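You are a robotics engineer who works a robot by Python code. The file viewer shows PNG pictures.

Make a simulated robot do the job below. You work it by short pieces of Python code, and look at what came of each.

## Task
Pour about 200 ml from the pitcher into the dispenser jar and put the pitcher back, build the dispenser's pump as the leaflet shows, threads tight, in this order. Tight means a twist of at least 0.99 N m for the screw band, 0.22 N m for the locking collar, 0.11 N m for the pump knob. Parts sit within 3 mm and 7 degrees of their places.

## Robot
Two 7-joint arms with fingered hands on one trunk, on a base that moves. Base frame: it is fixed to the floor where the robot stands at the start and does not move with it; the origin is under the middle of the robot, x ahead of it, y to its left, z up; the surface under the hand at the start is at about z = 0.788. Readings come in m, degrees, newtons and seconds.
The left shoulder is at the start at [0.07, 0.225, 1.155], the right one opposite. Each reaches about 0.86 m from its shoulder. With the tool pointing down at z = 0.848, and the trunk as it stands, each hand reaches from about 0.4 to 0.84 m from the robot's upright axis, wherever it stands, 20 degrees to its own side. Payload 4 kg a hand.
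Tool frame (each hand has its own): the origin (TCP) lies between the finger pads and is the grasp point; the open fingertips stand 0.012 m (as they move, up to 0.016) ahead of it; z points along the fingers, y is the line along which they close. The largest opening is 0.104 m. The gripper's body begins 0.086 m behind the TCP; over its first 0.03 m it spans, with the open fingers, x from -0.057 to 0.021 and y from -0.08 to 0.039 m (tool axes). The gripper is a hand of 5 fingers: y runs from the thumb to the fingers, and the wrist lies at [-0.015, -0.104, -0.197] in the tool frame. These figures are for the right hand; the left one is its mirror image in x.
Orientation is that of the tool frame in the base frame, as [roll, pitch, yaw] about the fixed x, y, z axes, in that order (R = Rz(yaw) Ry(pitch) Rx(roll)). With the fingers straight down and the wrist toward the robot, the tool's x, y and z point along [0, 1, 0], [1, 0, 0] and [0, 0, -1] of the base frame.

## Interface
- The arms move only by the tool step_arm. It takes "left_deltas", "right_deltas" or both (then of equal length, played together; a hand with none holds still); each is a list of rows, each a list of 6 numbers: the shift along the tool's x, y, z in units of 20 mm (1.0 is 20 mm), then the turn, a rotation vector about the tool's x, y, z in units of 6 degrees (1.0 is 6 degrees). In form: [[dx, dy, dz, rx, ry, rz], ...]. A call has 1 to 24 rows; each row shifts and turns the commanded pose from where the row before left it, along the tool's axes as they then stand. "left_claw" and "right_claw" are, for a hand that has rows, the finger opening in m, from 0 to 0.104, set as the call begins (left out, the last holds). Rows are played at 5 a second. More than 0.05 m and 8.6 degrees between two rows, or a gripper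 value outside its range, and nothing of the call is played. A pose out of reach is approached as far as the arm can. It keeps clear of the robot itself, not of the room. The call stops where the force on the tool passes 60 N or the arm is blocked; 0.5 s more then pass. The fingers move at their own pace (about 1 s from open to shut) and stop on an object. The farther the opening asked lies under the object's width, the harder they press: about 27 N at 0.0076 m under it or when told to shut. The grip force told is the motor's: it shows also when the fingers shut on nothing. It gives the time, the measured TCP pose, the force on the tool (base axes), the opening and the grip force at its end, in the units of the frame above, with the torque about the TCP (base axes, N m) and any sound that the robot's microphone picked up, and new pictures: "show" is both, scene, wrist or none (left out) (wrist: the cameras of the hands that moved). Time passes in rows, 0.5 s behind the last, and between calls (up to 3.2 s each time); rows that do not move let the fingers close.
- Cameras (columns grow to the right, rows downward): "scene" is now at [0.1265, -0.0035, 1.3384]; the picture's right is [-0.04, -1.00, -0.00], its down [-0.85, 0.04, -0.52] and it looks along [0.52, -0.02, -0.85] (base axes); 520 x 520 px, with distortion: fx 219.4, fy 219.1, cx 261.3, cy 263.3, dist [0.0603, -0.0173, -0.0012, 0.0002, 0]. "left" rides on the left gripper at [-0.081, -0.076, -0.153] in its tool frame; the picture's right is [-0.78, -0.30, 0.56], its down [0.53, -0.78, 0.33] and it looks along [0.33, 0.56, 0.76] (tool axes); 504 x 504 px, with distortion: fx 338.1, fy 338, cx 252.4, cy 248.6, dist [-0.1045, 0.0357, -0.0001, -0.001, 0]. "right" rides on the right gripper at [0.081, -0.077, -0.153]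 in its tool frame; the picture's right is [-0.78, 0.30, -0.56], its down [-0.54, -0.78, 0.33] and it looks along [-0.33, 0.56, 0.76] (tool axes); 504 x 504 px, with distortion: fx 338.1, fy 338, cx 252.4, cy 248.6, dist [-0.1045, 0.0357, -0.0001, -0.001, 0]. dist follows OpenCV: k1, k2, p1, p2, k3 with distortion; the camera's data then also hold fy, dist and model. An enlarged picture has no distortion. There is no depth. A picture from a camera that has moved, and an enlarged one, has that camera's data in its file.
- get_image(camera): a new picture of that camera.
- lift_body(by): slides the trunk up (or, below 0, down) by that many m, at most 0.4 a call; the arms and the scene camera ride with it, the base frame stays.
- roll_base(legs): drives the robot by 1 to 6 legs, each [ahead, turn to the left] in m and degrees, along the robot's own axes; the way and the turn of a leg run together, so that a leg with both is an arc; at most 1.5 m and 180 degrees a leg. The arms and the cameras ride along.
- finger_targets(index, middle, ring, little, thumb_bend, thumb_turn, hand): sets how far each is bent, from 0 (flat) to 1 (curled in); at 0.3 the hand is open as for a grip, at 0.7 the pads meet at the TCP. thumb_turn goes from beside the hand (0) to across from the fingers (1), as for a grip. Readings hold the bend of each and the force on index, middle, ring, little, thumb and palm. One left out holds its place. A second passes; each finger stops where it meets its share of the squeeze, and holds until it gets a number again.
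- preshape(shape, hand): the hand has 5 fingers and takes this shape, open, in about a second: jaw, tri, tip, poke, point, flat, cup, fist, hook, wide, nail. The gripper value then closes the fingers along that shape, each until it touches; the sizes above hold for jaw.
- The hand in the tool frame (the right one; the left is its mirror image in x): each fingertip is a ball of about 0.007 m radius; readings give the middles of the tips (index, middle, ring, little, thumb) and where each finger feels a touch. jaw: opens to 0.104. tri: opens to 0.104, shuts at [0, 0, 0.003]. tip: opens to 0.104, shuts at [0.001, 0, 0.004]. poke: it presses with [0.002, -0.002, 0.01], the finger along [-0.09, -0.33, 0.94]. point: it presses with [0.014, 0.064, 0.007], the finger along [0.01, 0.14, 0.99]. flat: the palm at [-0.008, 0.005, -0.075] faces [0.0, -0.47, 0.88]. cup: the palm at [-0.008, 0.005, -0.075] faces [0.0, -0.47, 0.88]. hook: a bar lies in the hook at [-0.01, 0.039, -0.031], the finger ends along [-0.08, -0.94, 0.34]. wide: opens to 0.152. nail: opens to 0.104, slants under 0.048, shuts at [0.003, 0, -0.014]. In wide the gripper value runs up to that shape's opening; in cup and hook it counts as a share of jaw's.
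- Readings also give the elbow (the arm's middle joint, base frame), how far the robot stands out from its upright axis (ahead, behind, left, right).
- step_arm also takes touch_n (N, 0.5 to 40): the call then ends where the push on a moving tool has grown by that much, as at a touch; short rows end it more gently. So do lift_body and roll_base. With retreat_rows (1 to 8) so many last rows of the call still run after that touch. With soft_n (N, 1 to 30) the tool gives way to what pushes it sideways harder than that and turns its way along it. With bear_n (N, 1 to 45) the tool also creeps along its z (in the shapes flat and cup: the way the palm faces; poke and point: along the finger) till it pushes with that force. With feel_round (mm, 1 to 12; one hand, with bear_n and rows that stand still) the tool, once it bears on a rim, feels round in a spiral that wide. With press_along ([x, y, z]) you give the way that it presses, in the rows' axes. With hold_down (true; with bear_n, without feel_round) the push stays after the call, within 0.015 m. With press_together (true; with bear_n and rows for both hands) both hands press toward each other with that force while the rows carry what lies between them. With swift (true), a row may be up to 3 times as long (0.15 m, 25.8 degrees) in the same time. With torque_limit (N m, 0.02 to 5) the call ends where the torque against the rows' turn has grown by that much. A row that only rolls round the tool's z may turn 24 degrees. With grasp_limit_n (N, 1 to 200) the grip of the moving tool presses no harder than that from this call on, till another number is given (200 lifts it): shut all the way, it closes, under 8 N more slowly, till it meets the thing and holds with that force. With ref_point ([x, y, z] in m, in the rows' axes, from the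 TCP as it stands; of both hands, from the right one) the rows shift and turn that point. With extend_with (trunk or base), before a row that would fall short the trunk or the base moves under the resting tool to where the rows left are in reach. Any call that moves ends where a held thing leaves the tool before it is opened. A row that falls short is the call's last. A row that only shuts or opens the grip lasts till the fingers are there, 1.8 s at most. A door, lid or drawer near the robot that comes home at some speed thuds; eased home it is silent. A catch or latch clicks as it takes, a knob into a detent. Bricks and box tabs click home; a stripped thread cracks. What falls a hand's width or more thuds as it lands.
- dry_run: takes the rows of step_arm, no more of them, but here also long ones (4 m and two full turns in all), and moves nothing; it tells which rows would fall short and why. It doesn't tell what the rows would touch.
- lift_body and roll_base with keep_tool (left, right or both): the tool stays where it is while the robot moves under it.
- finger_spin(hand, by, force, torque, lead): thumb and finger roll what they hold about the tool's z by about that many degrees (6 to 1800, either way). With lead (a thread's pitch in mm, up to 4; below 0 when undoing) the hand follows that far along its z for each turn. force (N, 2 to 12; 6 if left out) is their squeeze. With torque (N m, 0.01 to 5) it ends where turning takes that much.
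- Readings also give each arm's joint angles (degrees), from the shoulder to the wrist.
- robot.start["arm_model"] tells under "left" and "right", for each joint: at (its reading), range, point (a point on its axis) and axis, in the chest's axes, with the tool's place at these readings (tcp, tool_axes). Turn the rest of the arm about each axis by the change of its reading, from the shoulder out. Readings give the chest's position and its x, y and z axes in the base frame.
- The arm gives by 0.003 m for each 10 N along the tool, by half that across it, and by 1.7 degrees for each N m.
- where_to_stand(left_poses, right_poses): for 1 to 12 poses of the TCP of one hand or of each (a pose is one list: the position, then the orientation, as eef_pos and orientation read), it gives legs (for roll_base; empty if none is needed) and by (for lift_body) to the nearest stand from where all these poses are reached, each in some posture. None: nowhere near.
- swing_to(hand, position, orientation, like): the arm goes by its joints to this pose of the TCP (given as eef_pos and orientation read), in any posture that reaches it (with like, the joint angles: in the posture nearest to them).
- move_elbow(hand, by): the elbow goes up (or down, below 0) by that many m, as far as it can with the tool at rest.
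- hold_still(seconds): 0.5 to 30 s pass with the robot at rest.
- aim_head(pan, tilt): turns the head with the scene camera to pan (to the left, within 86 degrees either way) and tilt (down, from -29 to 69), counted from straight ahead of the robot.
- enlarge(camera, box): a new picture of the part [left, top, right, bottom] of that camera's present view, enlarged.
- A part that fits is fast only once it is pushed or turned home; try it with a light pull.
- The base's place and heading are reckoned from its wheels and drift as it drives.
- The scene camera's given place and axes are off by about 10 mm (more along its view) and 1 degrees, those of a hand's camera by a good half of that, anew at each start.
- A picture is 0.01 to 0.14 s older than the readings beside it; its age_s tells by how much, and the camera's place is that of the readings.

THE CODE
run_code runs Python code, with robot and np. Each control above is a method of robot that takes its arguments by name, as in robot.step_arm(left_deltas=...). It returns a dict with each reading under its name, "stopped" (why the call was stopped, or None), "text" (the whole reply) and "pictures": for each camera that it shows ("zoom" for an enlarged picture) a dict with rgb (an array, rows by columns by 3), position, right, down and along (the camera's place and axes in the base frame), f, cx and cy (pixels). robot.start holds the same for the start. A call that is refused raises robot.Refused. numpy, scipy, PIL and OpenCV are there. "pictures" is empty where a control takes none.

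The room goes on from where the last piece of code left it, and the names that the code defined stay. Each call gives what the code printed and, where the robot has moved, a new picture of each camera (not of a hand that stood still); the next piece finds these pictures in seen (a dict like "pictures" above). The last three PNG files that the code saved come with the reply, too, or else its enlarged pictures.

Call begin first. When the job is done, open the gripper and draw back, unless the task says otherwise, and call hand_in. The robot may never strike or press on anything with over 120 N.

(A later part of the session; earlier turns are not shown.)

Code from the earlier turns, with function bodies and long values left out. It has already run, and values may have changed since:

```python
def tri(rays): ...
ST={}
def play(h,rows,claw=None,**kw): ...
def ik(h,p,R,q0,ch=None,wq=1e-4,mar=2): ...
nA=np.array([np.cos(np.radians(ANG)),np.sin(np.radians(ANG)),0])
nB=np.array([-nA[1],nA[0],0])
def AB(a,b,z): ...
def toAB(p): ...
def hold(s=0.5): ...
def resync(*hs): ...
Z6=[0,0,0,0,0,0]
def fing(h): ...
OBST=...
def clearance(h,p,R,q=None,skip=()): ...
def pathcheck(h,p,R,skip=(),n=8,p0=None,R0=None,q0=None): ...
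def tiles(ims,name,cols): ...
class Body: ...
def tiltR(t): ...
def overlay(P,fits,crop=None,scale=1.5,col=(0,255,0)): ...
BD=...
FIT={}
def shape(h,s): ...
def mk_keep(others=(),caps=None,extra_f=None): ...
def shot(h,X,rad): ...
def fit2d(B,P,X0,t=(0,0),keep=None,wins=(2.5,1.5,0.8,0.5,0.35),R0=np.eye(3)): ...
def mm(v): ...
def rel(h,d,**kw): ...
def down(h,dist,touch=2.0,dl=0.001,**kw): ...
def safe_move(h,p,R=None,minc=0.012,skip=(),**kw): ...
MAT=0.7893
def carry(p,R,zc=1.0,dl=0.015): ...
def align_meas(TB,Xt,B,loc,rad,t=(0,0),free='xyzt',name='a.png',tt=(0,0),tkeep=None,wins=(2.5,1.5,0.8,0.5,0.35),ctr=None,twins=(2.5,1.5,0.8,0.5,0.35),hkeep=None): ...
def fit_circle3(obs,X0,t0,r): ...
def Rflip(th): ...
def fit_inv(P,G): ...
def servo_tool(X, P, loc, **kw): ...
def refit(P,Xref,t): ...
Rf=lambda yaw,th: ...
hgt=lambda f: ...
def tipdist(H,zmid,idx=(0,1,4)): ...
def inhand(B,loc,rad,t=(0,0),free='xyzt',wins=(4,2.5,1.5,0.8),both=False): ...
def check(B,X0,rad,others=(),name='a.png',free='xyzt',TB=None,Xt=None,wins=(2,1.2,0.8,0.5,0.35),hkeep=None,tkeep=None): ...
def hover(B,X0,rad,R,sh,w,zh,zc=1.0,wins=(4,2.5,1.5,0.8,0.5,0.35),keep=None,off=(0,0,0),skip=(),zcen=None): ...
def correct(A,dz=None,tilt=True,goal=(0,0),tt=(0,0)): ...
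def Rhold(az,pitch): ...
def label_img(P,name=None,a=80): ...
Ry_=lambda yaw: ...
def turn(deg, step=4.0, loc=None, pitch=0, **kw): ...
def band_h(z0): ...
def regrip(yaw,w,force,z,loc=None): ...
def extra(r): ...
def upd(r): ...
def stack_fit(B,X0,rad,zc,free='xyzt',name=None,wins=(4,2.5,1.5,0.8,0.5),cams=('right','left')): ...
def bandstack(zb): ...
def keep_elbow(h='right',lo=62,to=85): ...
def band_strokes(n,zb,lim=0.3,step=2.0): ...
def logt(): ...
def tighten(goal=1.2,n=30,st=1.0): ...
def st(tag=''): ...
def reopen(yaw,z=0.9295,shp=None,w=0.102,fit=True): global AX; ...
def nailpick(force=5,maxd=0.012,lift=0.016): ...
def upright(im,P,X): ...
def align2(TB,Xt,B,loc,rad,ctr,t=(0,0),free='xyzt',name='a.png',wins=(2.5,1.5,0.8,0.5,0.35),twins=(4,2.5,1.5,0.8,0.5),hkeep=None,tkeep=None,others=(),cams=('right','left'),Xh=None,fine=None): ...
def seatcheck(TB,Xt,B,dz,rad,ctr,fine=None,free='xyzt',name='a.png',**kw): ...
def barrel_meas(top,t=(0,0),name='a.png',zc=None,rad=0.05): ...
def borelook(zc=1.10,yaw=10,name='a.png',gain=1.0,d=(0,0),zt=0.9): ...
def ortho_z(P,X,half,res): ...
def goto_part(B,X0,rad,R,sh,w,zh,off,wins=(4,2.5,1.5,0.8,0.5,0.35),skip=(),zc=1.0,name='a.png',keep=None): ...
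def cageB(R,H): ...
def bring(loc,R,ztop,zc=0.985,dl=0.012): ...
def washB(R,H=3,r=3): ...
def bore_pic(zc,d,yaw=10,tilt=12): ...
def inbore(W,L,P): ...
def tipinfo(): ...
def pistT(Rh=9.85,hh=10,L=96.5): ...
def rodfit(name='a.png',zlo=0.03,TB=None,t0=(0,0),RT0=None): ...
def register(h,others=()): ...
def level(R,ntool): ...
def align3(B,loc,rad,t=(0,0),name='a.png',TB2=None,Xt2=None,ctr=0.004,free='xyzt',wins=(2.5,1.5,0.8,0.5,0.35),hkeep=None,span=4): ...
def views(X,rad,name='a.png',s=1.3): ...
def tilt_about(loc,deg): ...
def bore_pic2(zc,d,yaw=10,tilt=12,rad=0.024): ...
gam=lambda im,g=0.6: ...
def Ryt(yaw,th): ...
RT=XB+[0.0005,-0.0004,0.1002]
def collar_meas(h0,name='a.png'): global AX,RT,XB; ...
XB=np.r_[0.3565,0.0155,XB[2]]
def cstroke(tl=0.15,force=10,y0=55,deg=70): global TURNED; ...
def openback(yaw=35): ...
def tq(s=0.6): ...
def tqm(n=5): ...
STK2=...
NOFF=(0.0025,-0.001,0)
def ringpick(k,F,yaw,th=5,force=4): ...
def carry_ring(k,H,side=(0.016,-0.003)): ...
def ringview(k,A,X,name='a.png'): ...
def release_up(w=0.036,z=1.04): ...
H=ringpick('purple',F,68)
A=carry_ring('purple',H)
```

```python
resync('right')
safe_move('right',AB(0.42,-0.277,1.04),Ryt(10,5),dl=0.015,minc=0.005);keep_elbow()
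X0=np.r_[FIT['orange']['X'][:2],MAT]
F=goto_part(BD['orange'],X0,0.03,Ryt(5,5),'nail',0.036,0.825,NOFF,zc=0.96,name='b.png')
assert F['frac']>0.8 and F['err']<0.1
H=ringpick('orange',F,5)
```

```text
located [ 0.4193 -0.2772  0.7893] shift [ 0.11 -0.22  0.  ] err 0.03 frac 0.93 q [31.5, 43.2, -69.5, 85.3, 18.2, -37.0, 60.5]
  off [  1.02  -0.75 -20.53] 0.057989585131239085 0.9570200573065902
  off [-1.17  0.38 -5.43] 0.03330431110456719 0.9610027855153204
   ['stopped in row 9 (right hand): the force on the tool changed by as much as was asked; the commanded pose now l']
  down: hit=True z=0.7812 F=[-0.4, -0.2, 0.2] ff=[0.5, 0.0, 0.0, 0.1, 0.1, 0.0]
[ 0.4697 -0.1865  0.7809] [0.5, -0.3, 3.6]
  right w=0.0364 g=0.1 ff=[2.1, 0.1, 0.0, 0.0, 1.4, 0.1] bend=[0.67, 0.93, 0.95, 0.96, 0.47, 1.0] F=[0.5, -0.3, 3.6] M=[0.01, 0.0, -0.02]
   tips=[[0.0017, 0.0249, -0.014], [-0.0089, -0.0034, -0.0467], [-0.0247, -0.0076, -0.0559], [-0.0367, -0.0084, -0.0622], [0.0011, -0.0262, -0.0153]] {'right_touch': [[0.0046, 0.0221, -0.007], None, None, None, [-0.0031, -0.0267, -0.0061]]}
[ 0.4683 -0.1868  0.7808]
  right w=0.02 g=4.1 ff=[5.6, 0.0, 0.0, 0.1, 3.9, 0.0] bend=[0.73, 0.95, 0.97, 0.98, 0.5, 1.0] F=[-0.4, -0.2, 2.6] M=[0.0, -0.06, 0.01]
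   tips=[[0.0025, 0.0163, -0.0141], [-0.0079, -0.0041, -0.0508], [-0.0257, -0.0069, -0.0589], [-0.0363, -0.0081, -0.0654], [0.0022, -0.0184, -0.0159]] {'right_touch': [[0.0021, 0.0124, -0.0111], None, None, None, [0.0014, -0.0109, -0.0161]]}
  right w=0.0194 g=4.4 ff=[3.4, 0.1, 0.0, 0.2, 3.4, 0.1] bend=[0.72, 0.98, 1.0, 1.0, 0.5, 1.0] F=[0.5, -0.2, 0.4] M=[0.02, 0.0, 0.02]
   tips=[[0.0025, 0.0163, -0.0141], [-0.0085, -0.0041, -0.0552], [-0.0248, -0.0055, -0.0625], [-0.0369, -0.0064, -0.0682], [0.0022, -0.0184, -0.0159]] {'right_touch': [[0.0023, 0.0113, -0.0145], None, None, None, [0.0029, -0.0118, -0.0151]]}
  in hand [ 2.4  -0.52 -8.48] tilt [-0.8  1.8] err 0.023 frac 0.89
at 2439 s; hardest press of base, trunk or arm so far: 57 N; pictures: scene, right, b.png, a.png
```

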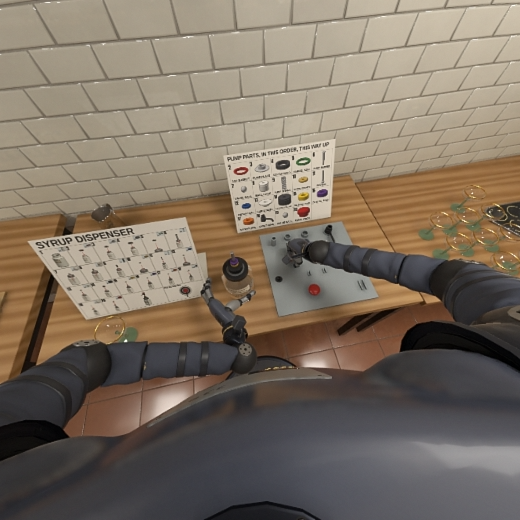

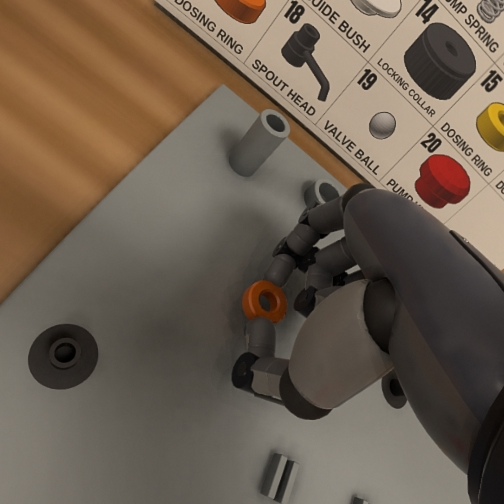

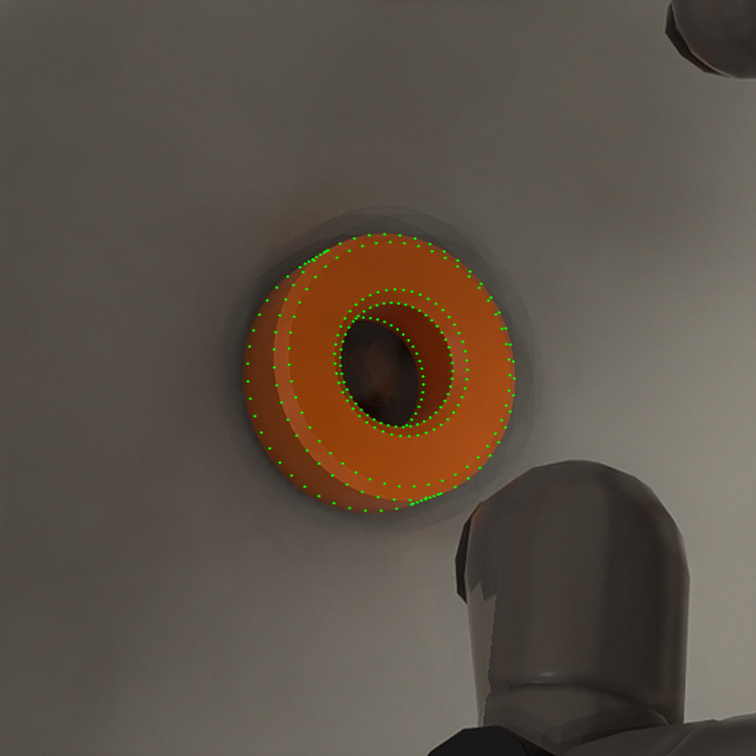

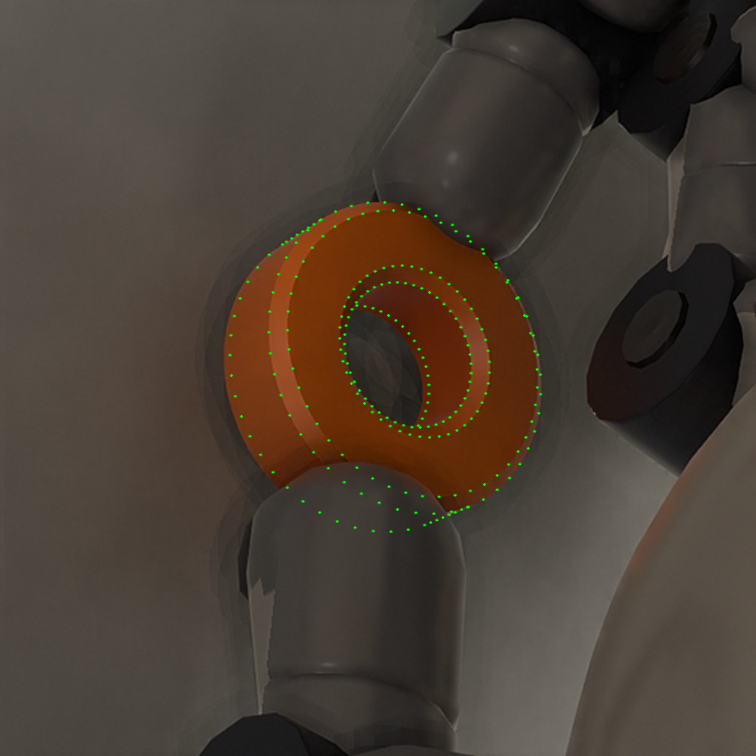

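```python
A=carry_ring('orange',H)
```

```text
right w=0.019 g=4.2 ff=[3.5, 0.0, 0.0, 0.0, 3.5, 0.0] bend=[0.72, 0.98, 1.0, 1.0, 0.5, 1.0] F=[-0.3, 0.8, 0.3] M=[0.01, 0.01, 0.02]
   tips=[[0.0025, 0.0163, -0.0141], [-0.0085, -0.0041, -0.0552], [-0.0248, -0.0055, -0.0625], [-0.0369, -0.0064, -0.0682], [0.0034, -0.0174, -0.0154]] {'right_touch': [[0.0024, 0.0104, -0.0131], None, None, None, [0.0033, -0.0112, -0.0158]]}
  search [(0.55, -2.0), (0.43, -3.0), (0.42, -1.0), (0.4, 0.0)]
  stack [0.3601 0.0145 0.9277] L-R [-2.41 -1.5  -1.23] [(0.16, 0.71), (0.24, 0.8), (0.12, 0.9), (0.1, 0.7)] top [ -0.02  -0.74 101.45] res [0.06 0.06] 
  held-top mm [16.15 -1.23  3.84] tilt [1.7 0.5] res [0.02 0.02] err 0.09 frac 0.86 loc [ 2.67 -0.83 -8.16]
at 2449 s; hardest press of base, trunk or arm so far: 57 N; pictures: scene, right, a.png
```

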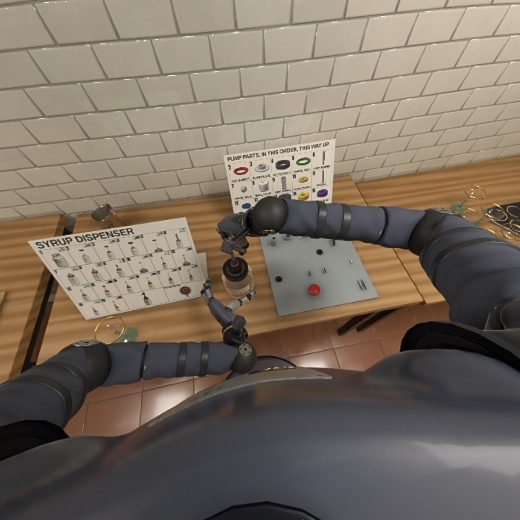

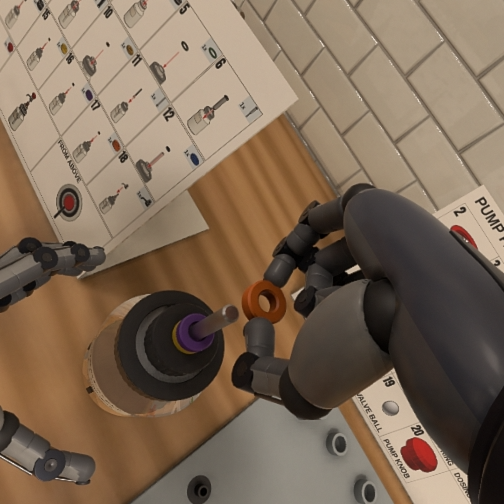

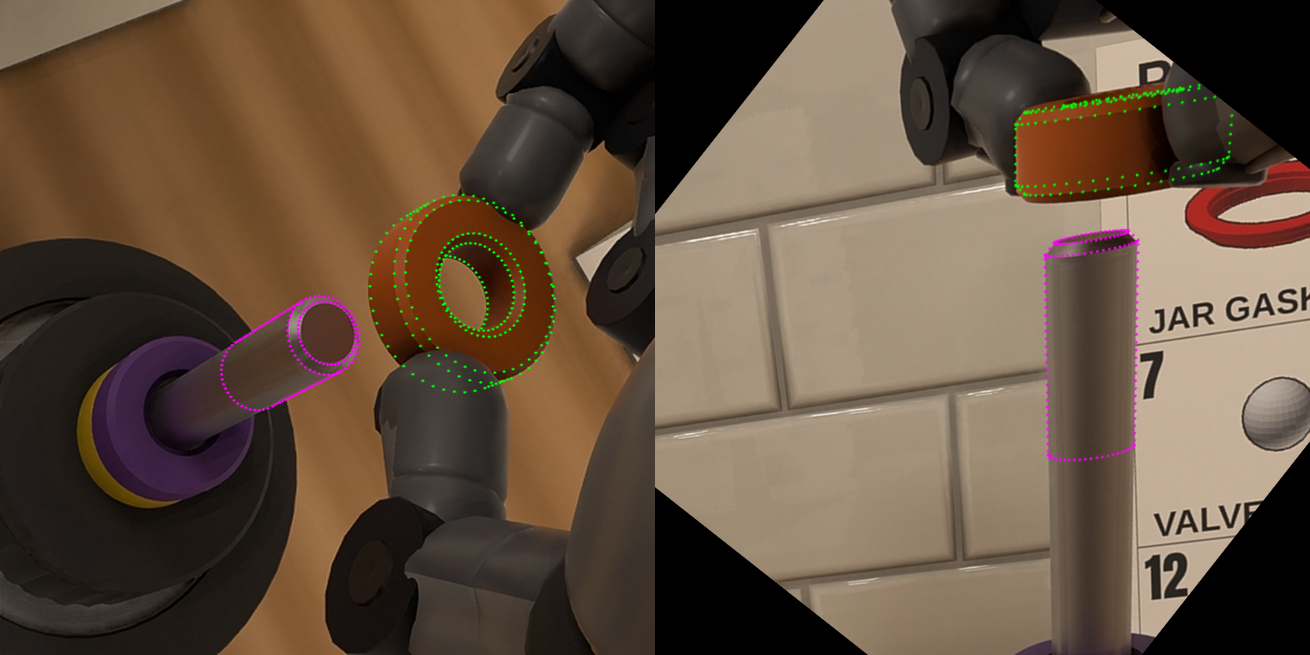

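```python
correct(A,dz=0.0045,goal=(0.0003,-0.0004));hold()
ringview('orange',A,RT+[0,0,0.003],'b.png')
hit=down('right',0.015,touch=2.0,dl=0.001);fing('right')
ringview('orange',A,RT+[0,0,-0.005])
```

```text
ring-rod [ 0.7  -1.42  3.47] loc [ 2.85 -0.7  -8.13]
  down: hit=False z=1.0095 F=[0.1, 0.4, -0.7] ff=[4.5, 0.0, 0.1, 0.0, 4.4, 0.0]
  right w=0.0191 g=3.9 ff=[4.5, 0.0, 0.1, 0.0, 4.4, 0.0] bend=[0.72, 0.98, 1.0, 1.0, 0.5, 1.0] F=[0.1, 0.4, -0.7] M=[-0.02, 0.0, 0.01]
   tips=[[0.0028, 0.0166, -0.0144], [-0.0085, -0.0041, -0.0552], [-0.0248, -0.0055, -0.0625], [-0.0369, -0.0064, -0.0682], [0.0032, -0.0179, -0.0153]] {'right_touch': [[0.0028, 0.0126, -0.0142], None, None, None, [0.0027, -0.0118, -0.0134]]}
  ring-rod [  1.15  -0.35 -11.1 ] loc [ 2.77 -0.07 -8.52]
at 2454 s; hardest press of base, trunk or arm so far: 57 N; pictures: scene, right, b.png, a.png
```

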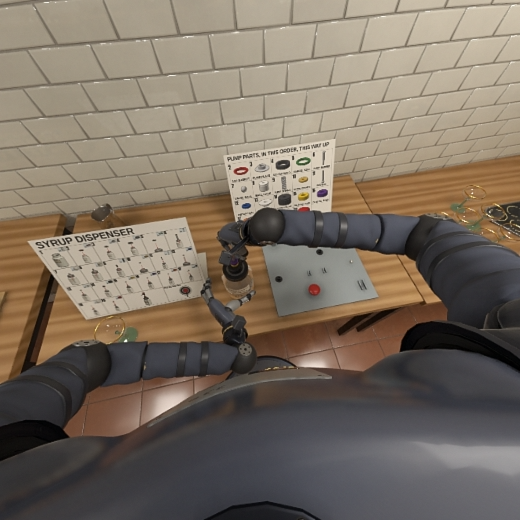

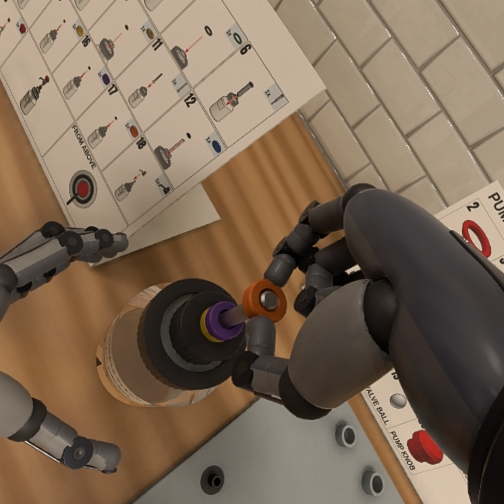

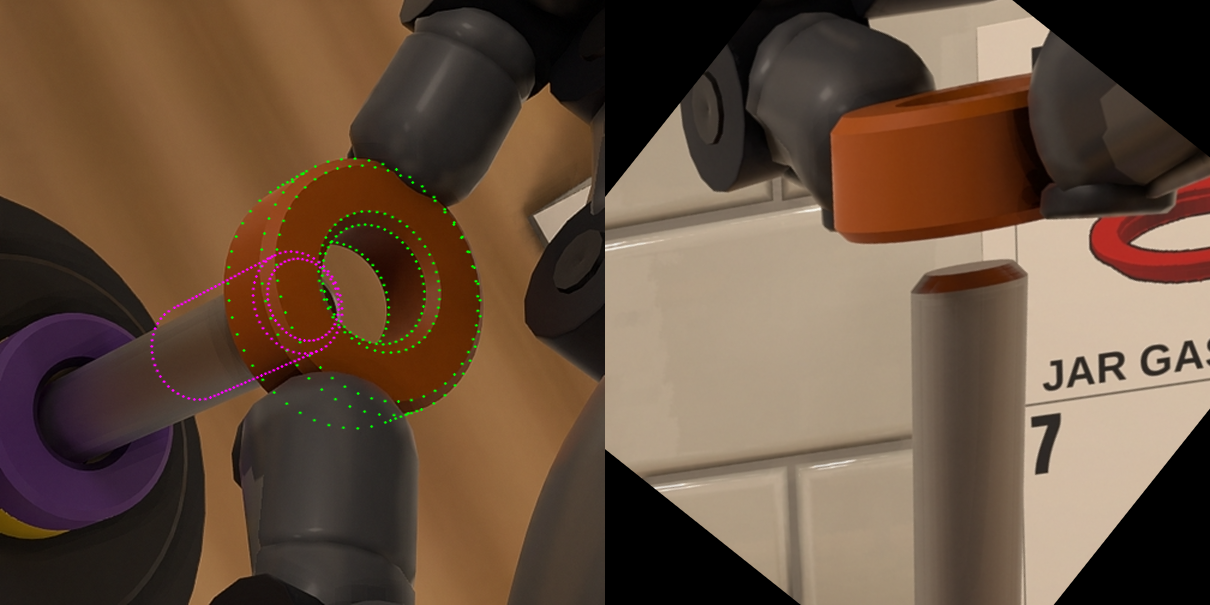

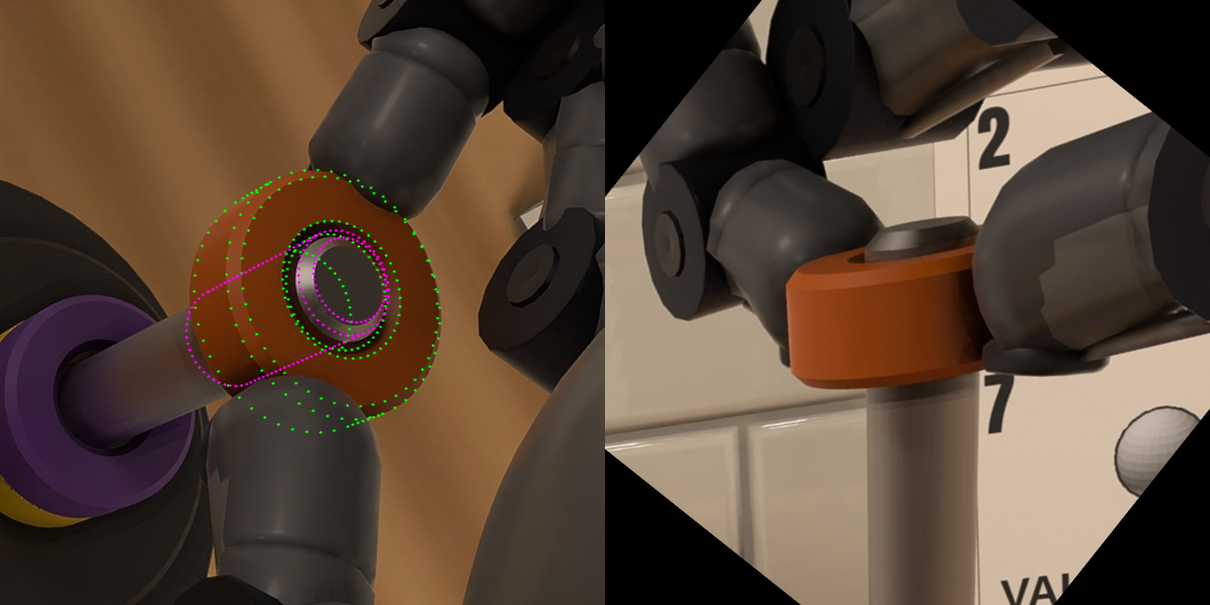

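```python
hit=down('right',0.036,touch=2.0,dl=0.002);fing('right')
release_up()
S=seatcheck(STK2,XB,BD['orange'],0.0542,0.055,0.035)
```

```text
down: hit=False z=0.9734 F=[-0.2, 0.7, 0.2] ff=[3.8, 0.0, 0.0, 0.0, 4.0, 0.1]
  right w=0.019 g=3.9 ff=[3.8, 0.0, 0.0, 0.0, 4.0, 0.1] bend=[0.72, 0.98, 1.0, 1.0, 0.5, 1.0] F=[-0.2, 0.7, 0.2] M=[-0.02, 0.04, -0.03]
   tips=[[0.0032, 0.0156, -0.0139], [-0.0085, -0.0041, -0.0552], [-0.0248, -0.0055, -0.0625], [-0.0369, -0.0064, -0.0682], [0.0015, -0.0186, -0.0152]] {'right_touch': [[0.0021, 0.0111, -0.0145], None, None, None, [0.0018, -0.0123, -0.0152]]}
[]
  right w=0.0354 g=0.0 ff=[0.0, 0.0, 0.0, 0.0, 0.1, 0.0] bend=[0.67, 0.93, 0.95, 0.96, 0.47, 1.0] F=[0.2, -0.2, -0.1] M=[0.03, 0.0, 0.01]
   tips=[[0.0017, 0.0246, -0.0147], [-0.008, -0.004, -0.0472], [-0.025, -0.007, -0.0547], [-0.0356, -0.0077, -0.0621], [0.0016, -0.0259, -0.0153]] {}
[]
  target [0.36   0.0148 0.926 ] L-R [-2.23 -1.63  0.48] fine [] err [(0.16, 0.76), (0.27, 0.78)] 
  held-target mm [ 1.33 -0.77 54.55] tilt [-0.3 -0.2] res [0. 0.] err 0.07 frac 0.68 loc [-1.5  -1.85 56.94]
at 2464 s; hardest press of base, trunk or arm so far: 57 N; pictures: scene, right, a.png
```

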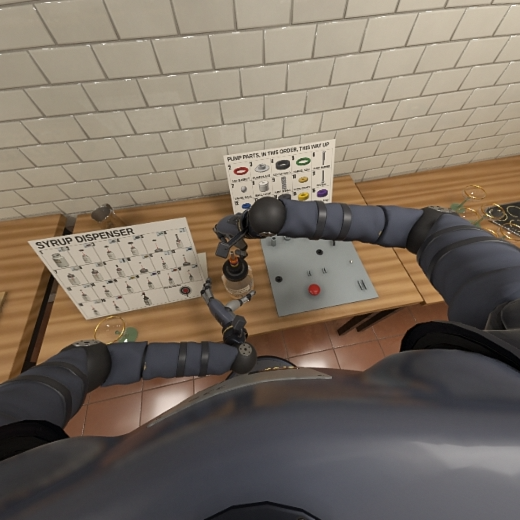

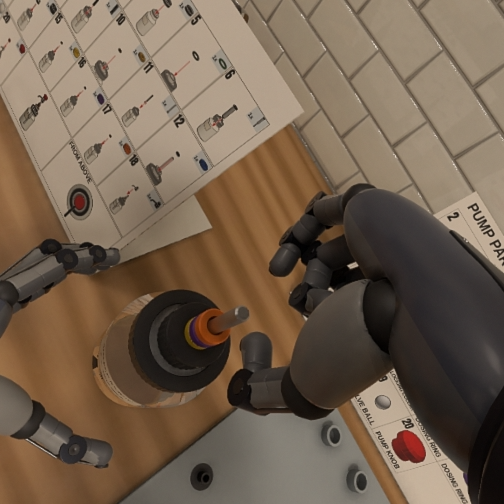

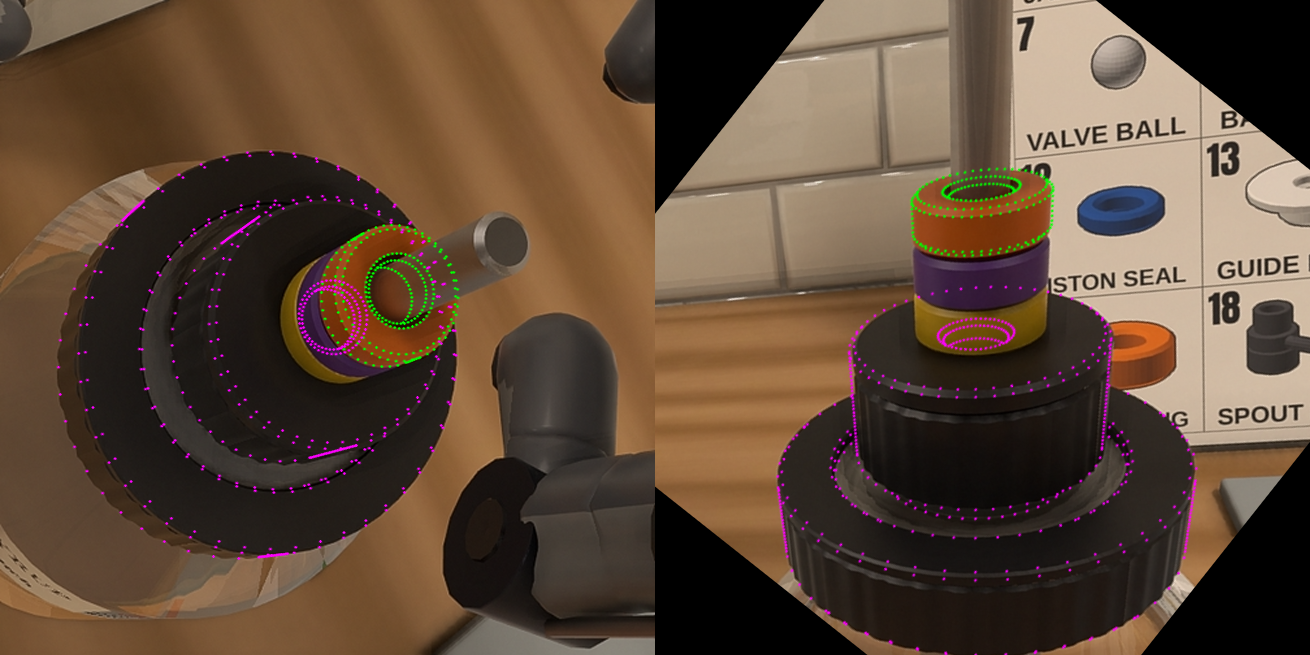

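```python
STK3=Body([(5.5,0),(30,-10),(40.5,-10),(41,-9.3),(41,8),(40,9),(29.7,9),(29,8.3),(29,6),(19,6),(19,11.4),(24,11.4),(24,35),(23,36),(11,36),(12,37),(12,44),(11,45),(12,46),(12,53),(11,54),(12,55),(12,62),(11,63),(6.6,63),(5.6,62)])
OBST['top2']=(*toAB(XB)[:2],0.013,0.99)
XS=FIT['spout']['X']
for yaw in(40,55,70,80,90):
    R=Ry_(yaw);out=[]
    for p,q0 in((np.r_[XS[:2],0.828],[48,60,-96,66,93,-25,-8]),(np.r_[XB[:2],1.075],ST['right_joint angles']),(np.r_[XB[:2],1.045],ST['right_joint angles'])):
        q,e=ik('right',p,R,np.array(q0,float));out.append((clearance('right',p,R,q,('spout','rod')),round(e,4),q.round().astype(int).tolist()))
    print(yaw,*out,sep='\n   ')
print([j['range'] for j in robot.start['arm_model']['right']['joints']] if 'joints' in robot.start['arm_model']['right'] else robot.start['arm_model']['right'].keys())
```

```text
40
   ((np.float64(0.018), 'table'), np.float64(0.0038), [53, 27, -84, 7, 146, -48, -94])
   ((np.float64(0.084), 'top2'), np.float64(0.0), [58, 31, -74, 119, 39, -72, 43])
   ((np.float64(0.06), 'top2'), np.float64(0.0), [55, 31, -76, 116, 35, -69, 43])
55
   ((np.float64(0.018), 'table'), np.float64(0.0209), [54, 27, -79, 7, 139, -55, -104])
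   ((np.float64(0.084), 'top2'), np.float64(0.0), [60, 33, -75, 115, 51, -63, 25])
   ((np.float64(0.06), 'top2'), np.float64(0.0), [57, 33, -77, 113, 48, -60, 25])
70
   ((np.float64(0.018), 'table'), np.float64(0.0373), [55, 27, -84, 7, 139, -60, -114])
   ((np.float64(0.084), 'top2'), np.float64(0.0), [60, 33, -73, 111, 65, -60, 2])
   ((np.float64(0.06), 'top2'), np.float64(0.0), [58, 33, -76, 109, 63, -56, 1])
80
   ((np.float64(0.018), 'table'), np.float64(0.0475), [56, 27, -88, 7, 140, -64, -121])
   ((np.float64(0.084), 'top2'), np.float64(0.0), [59, 32, -71, 107, 74, -61, -13])
   ((np.float64(0.06), 'top2'), np.float64(0.0), [60, 33, -76, 105, 73, -56, -14])
90
   ((np.float64(0.018), 'table'), np.float64(0.057), [57, 26, -89, 7, 136, -67, -127])
   ((np.float64(0.084), 'top2'), np.float64(0.0), [66, 32, -78, 102, 86, -58, -26])
   ((np.float64(0.06), 'top2'), np.float64(0.0), [60, 31, -75, 100, 83, -58, -29])
dict_keys(['at', 'range', 'point', 'axis', 'slides', 'tcp', 'tool_axes'])
at 2464 s; hardest press of base, trunk or arm so far: 57 N; pictures: none, as the robot has not moved
```

```python
print(ST['trunk travel left (down, up)'],ST['chest position'])
resync('right')
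safe_move('right',AB(0.45,-0.3,1.03),Ry_(20),dl=0.015,minc=0.005);keep_elbow()
shape('right','tri');play('right',[Z6],claw=0.05)
SP=[]
XSc=np.r_[XS[:2],0.812]-0.025*nA
for (a,b,z,yaw) in((0.50,-0.49,0.90,20),(0.50,-0.53,0.86,10),(0.47,-0.56,0.85,-25)):
    safe_move('right',AB(a,b,z),Ry_(yaw),dl=0.015,minc=0.005);keep_elbow();hold()
    SP.append(shot('right',XSc,0.06));print(ST['right_joint angles'],toAB(SP[-1]['position']))
tiles([upright(overlay(P,[dict(B=BD['spout'],X=XS,R=np.eye(3))],scale=1.3),P,XSc) for P in SP],'a.png',3)
```

```text
[-0.868, 0.072] [-0.0863, -0.0846, 1.3725]
[45.9, 53.9, -68.0, 60.1, 94.8, -29.5, -29.6] [ 0.3925 -0.4402  1.0544]
[42.8, 49.6, -66.0, 49.0, 96.1, -24.8, -29.2] [ 0.4037 -0.4616  1.0139]
[38.1, 54.0, -67.1, 62.9, 33.2, -31.6, 61.4] [ 0.4312 -0.4483  1.0041]
at 2479 s; hardest press of base, trunk or arm so far: 57 N; pictures: scene, right, a.png
```

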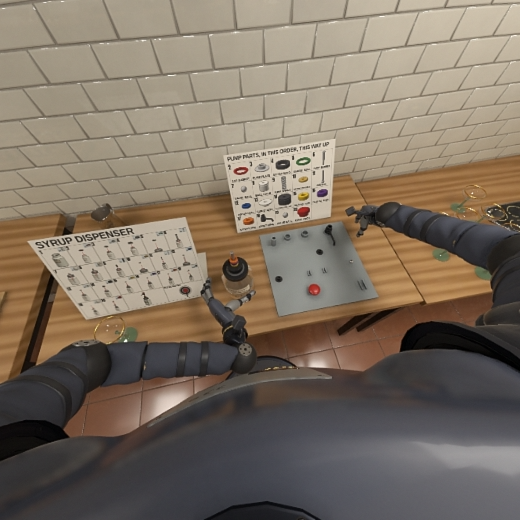

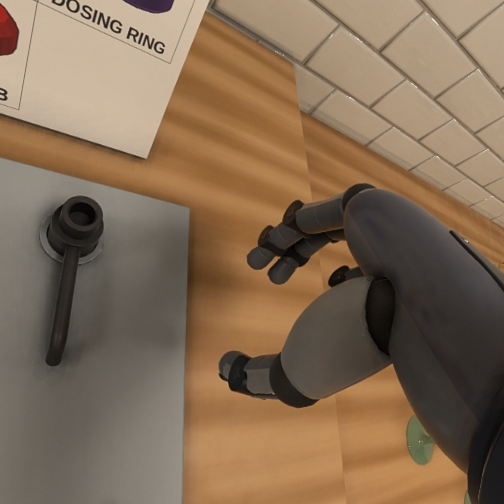

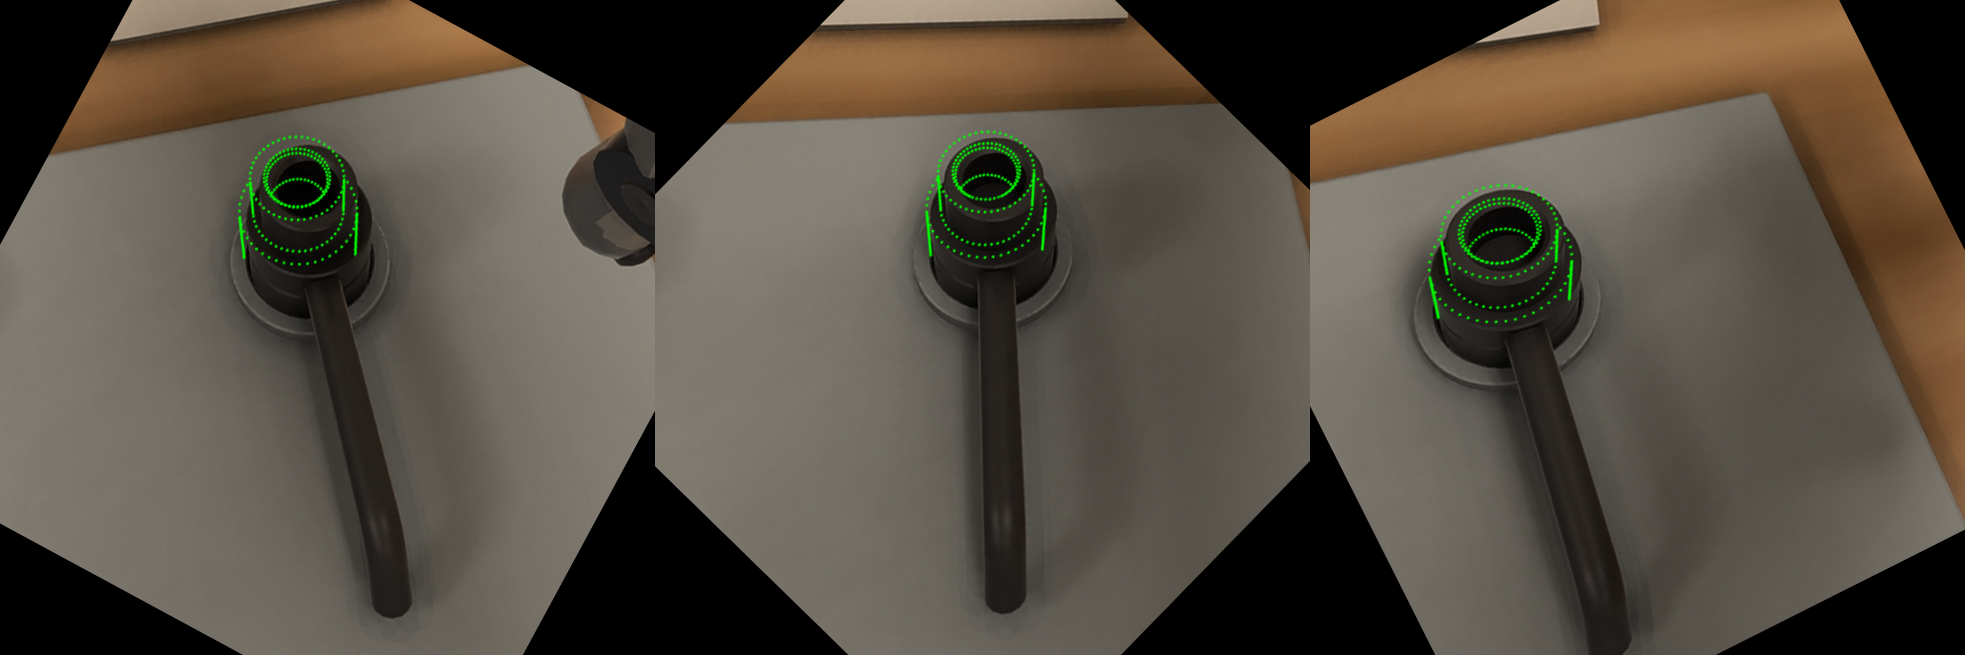

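```python
safe_move('right',AB(0.47,-0.54,0.89),Ry_(0),dl=0.015,minc=0.005)
safe_move('right',AB(0.50,-0.42,0.90),Ry_(10),dl=0.015,minc=0.005)
for (a,b,z,R) in((0.51,-0.42,0.865,Ry_(10)),(0.50,-0.43,0.875,Ryt(-10,-25))):
    print(pathcheck('right',AB(a,b,z),R))
    safe_move('right',AB(a,b,z),R,dl=0.015,minc=0.005);keep_elbow();hold()
    SP.append(shot('right',XSc,0.06));print(ST['right_joint angles'],toAB(SP[-1]['position']))
tiles([upright(overlay(P,[dict(B=BD['spout'],X=XS,R=np.eye(3))],scale=1.6),P,XSc) for P in SP[3:]],'a.png',2)
```

```text
((np.float64(0.048), 'leafR'), np.float64(0.0), array([ 48.,  48., -79.,  65.,  58., -23.,  20.]))
[49.5, 47.9, -80.8, 64.6, 58.6, -22.6, 20.8] [ 0.4148 -0.3501  1.0195]
((np.float64(0.044), 'spout'), np.float64(0.0), array([ 48.,  40., -79.,  71.,  15., -61.,  60.]))
[46.1, 39.2, -74.8, 71.1, 13.3, -61.5, 56.8] [ 0.4455 -0.276   0.9797]
at 2487 s; hardest press of base, trunk or arm so far: 57 N; pictures: scene, right, a.png
```

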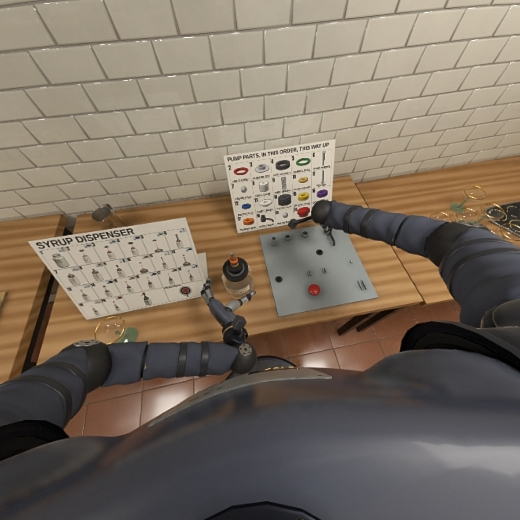

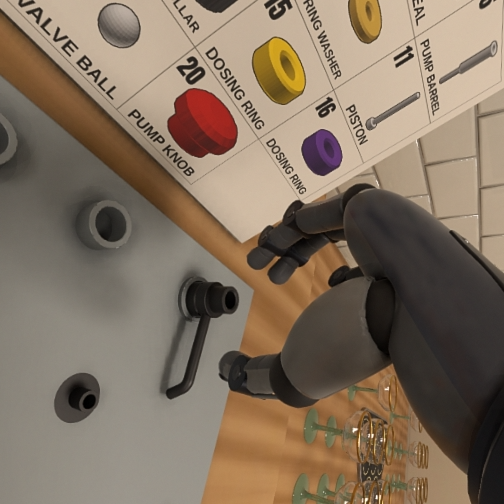

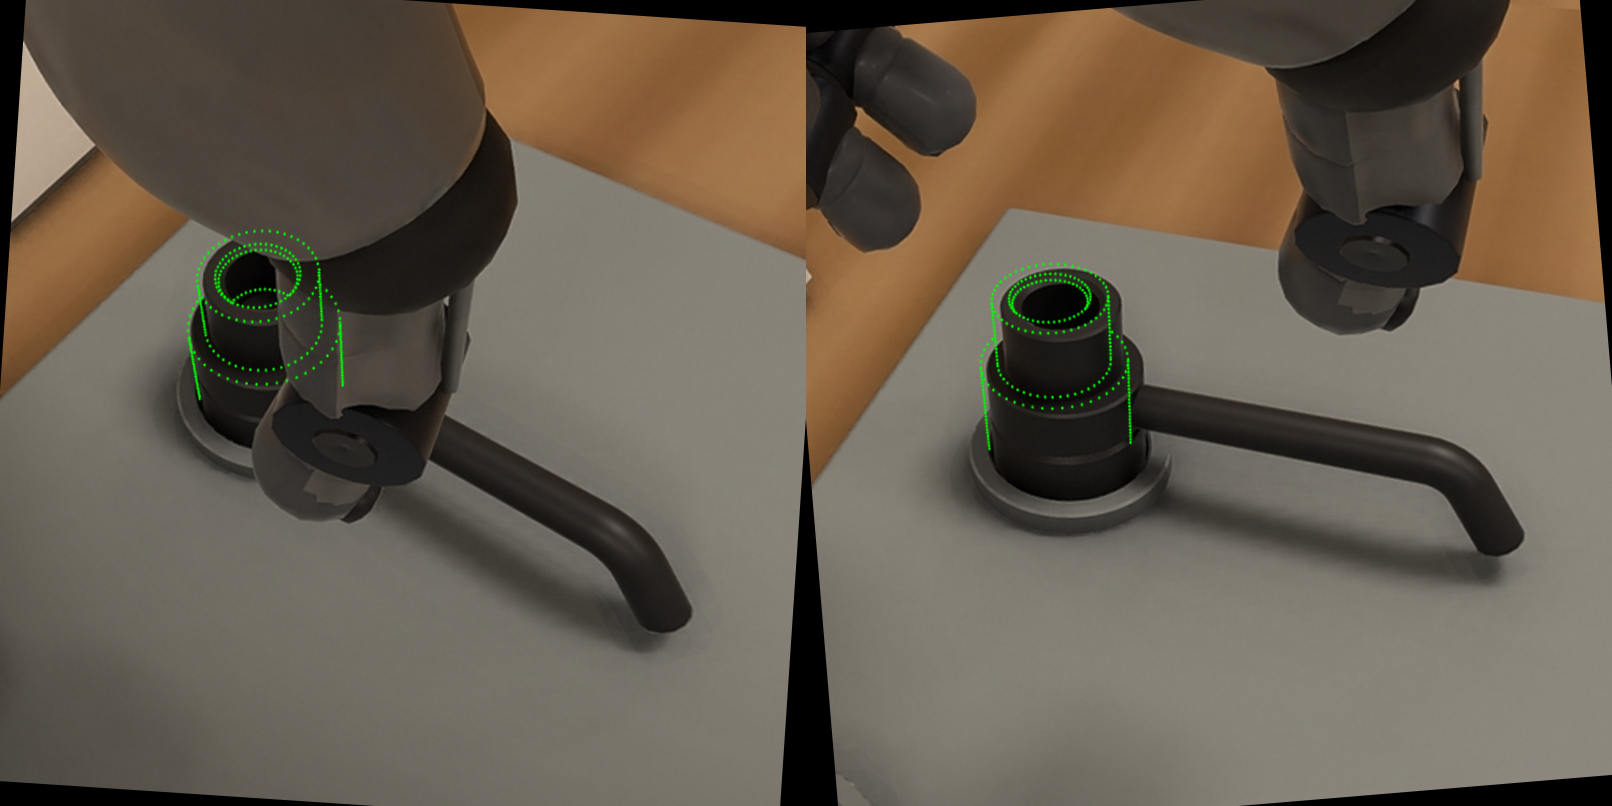

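```python
def spb(hb=26,ht=40): return Body([(0,6),(13,6),(13,hb-1),(12,hb),(10,hb),(10,ht-1.5),(8.5,ht),(6.5,ht),(6.5,ht-8),(0,ht-8)])
Vs=[SP[i] for i in(0,1,2,4)]
best=[]
for hb in(25,26,27,28):
    B=spb(hb,40);X0=np.r_[XS[:2]-0.001*nA[:2]-0.002*nB[:2],0.7885]
    Gs=[fit2d(B,P,X0,wins=(3,2,1.2,0.8,0.5),keep=mk_keep()) for P in Vs]
    Xt,res=tri([(P['position'],(g['X']-P['position'])/np.linalg.norm(g['X']-P['position'])) for P,g in zip(Vs,Gs)])
    print(hb,Xt,toAB(Xt),mm(res),[(round(g['err'],2),round(g['frac'],2)) for g in Gs]);best.append((np.mean([g['frac']-g['err'] for g in Gs]),hb,Xt,Gs,B))
b=max(best,key=lambda x:x[0]);print(b[:3])
tiles([upright(overlay(P,[dict(B=b[4],X=g['X'],R=np.eye(3))],scale=1.6),P,XSc) for P,g in zip(Vs,b[3])],'a.png',2)
```

```text
25 [ 0.6047 -0.3512  0.7868] [ 0.5201 -0.4674  0.7868] [0.17 0.36 0.17 0.06] [(0.25, 0.71), (0.33, 0.66), (0.33, 0.67), (0.27, 0.7)]
26 [ 0.6046 -0.3514  0.7864] [ 0.52   -0.4676  0.7864] [0.13 0.28 0.06 0.45] [(0.26, 0.66), (0.18, 0.78), (0.31, 0.68), (0.24, 0.69)]
27 [ 0.6046 -0.3514  0.7865] [ 0.52   -0.4676  0.7865] [0.31 0.7  0.11 0.29] [(0.28, 0.73), (0.19, 0.73), (0.29, 0.66), (0.24, 0.65)]
28 [ 0.605  -0.3515  0.7865] [ 0.5203 -0.4678  0.7865] [0.24 0.66 0.63 0.03] [(0.27, 0.74), (0.27, 0.67), (0.28, 0.67), (0.26, 0.67)]
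(np.float64(0.452273195135646), 26, array([ 0.6046, -0.3514,  0.7864]))
at 2487 s; hardest press of base, trunk or arm so far: 57 N; pictures: a.png
```

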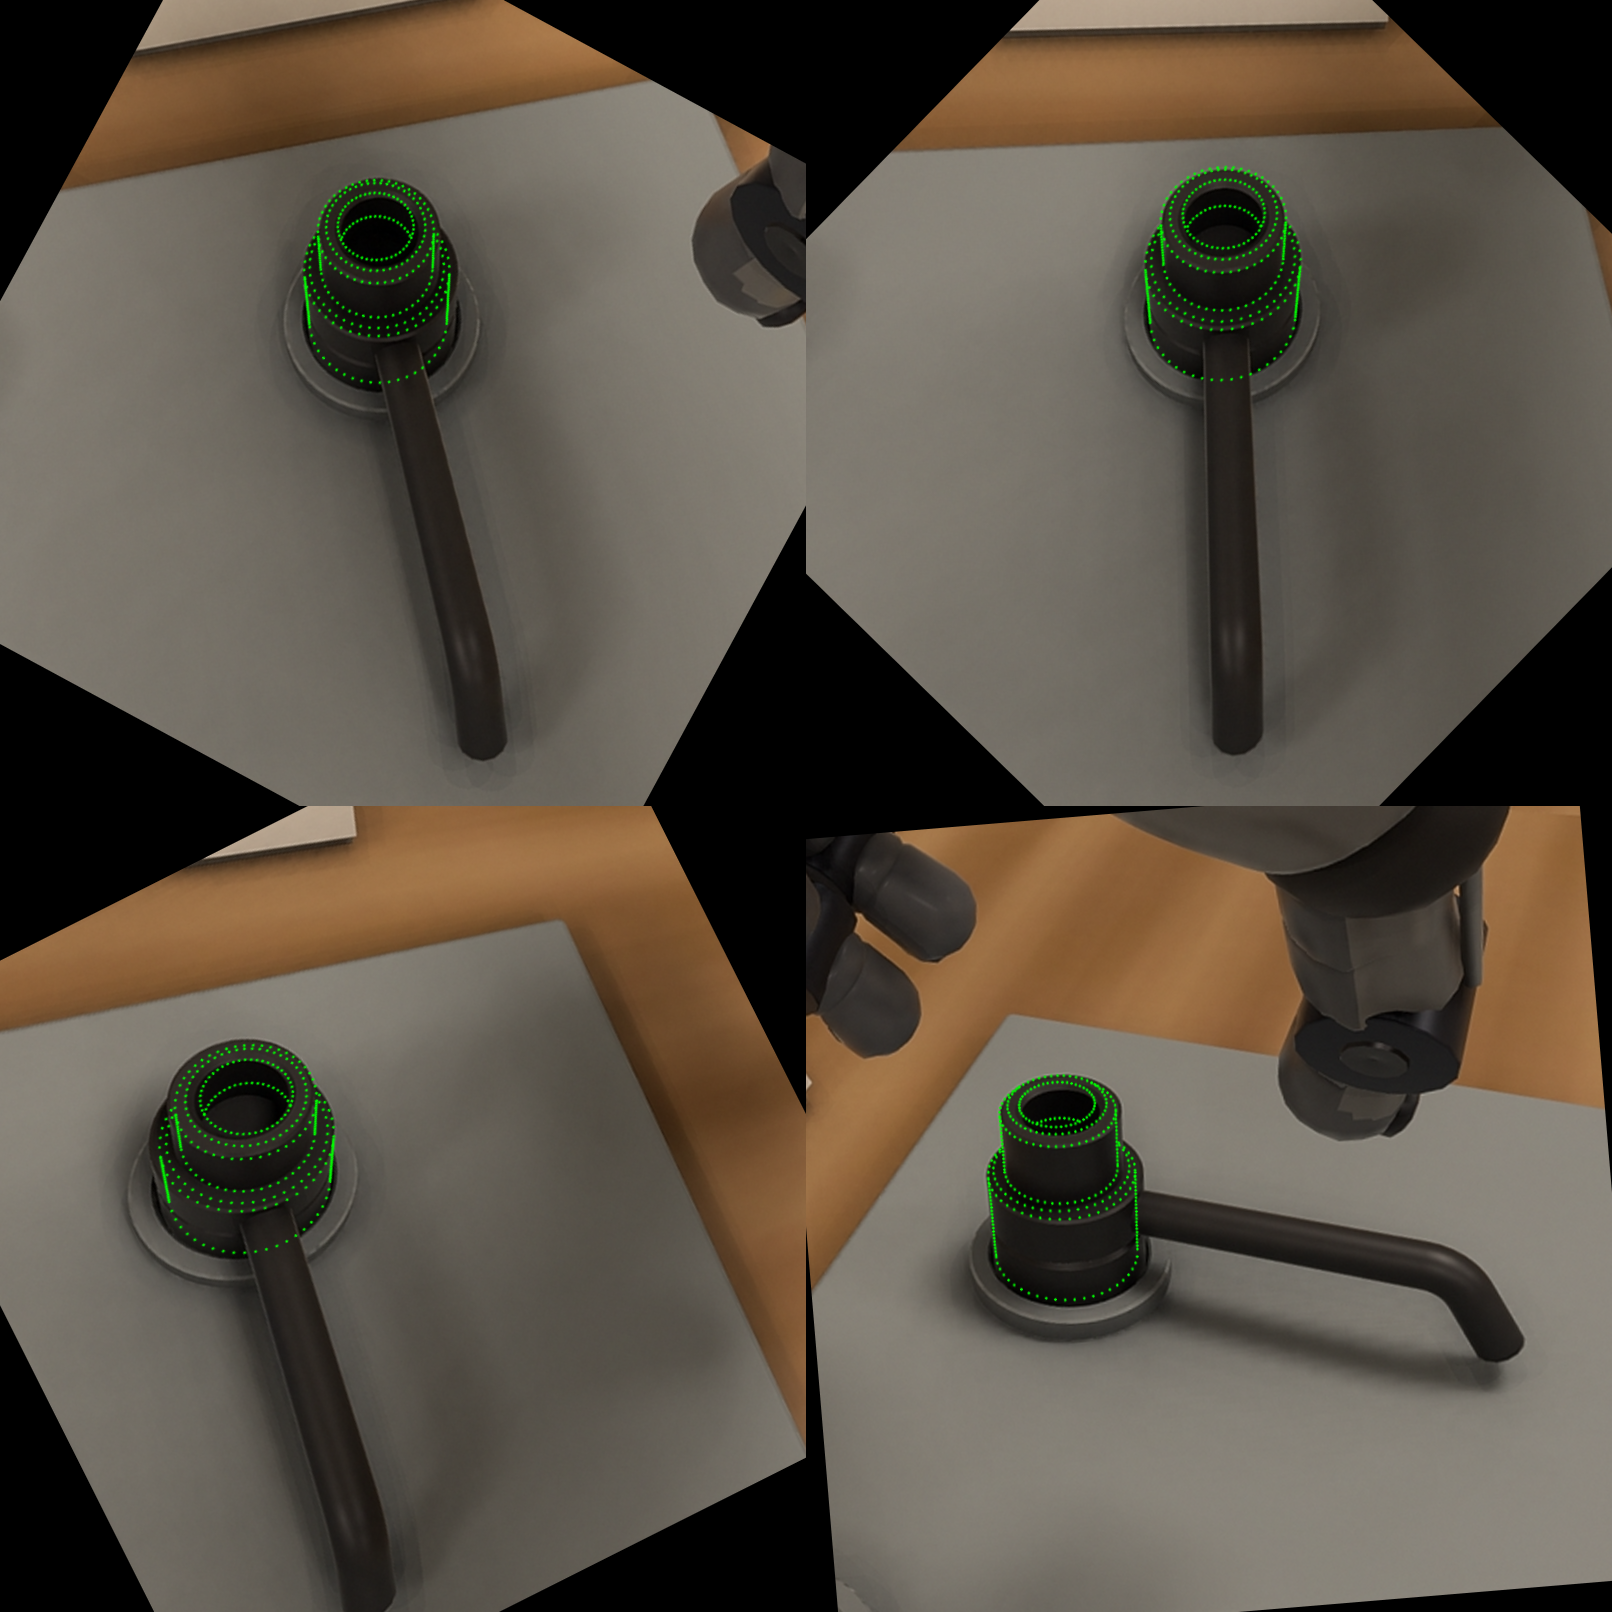

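```python
def spb(Rb=14,Rs=10.6,hs=13,Ri=6.6,L=32,ch=1.2):
    # origin at the top face; z negative down
    return Body([(0,-L),(Rb,-L),(Rb,-hs-1),(Rb-1,-hs),(Rs,-hs),(Rs,-ch),(Rs-ch,0),(Ri,0),(Ri,-9),(0,-9)])
Xtop=np.r_[b[2][:2],b[2][2]+0.040]
def score(par,X0):
    B=spb(**par);Gs=[fit2d(B,P,X0,wins=(1.5,0.8,0.5,0.35),keep=mk_keep(extra_f=lambda W,L,P:L[:,2]>-0.028)) for P in Vs]
    Xt,res=tri([(P['position'],(g['X']-P['position'])/np.linalg.norm(g['X']-P['position'])) for P,g in zip(Vs,Gs)])
    return np.mean([g['frac']-g['err'] for g in Gs]),Xt,Gs,res
par=dict(Rb=14,Rs=10.6,hs=13,Ri=6.6,ch=1.2);s,Xtop,Gs,res=score(par,Xtop);print(s,Xtop)
for it in range(2):
    for k,st_ in(('Rb',0.3),('Rs',0.3),('hs',1),('Ri',0.3),('ch',0.3)):
        for sg in(1,-1):
            while True:
                p2=dict(par);p2[k]+=sg*st_;o=score(p2,Xtop)
                if o[0]>s+0.003: par=p2;s,Xtop,Gs,res=o
                else: break
print(par,s,Xtop,toAB(Xtop),mm(res))
SPB=spb(**par)
tiles([upright(overlay(P,[dict(B=SPB,X=g['X'],R=np.eye(3))],scale=2.2,crop=0.028),P,XSc) for P,g in zip(Vs,Gs)],'a.png',2)
```

```text
0.5940260440070189 [ 0.6045 -0.3514  0.8267]
{'Rb': 14, 'Rs': 10.6, 'hs': 13, 'Ri': 6.6, 'ch': -1.1102230246251565e-16} 0.7633912412173469 [ 0.6046 -0.3514  0.8256] [ 0.52   -0.4676  0.8256] [0.79 0.3  0.82 0.25]
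at 2487 s; hardest press of base, trunk or arm so far: 57 N; pictures: a.png
```

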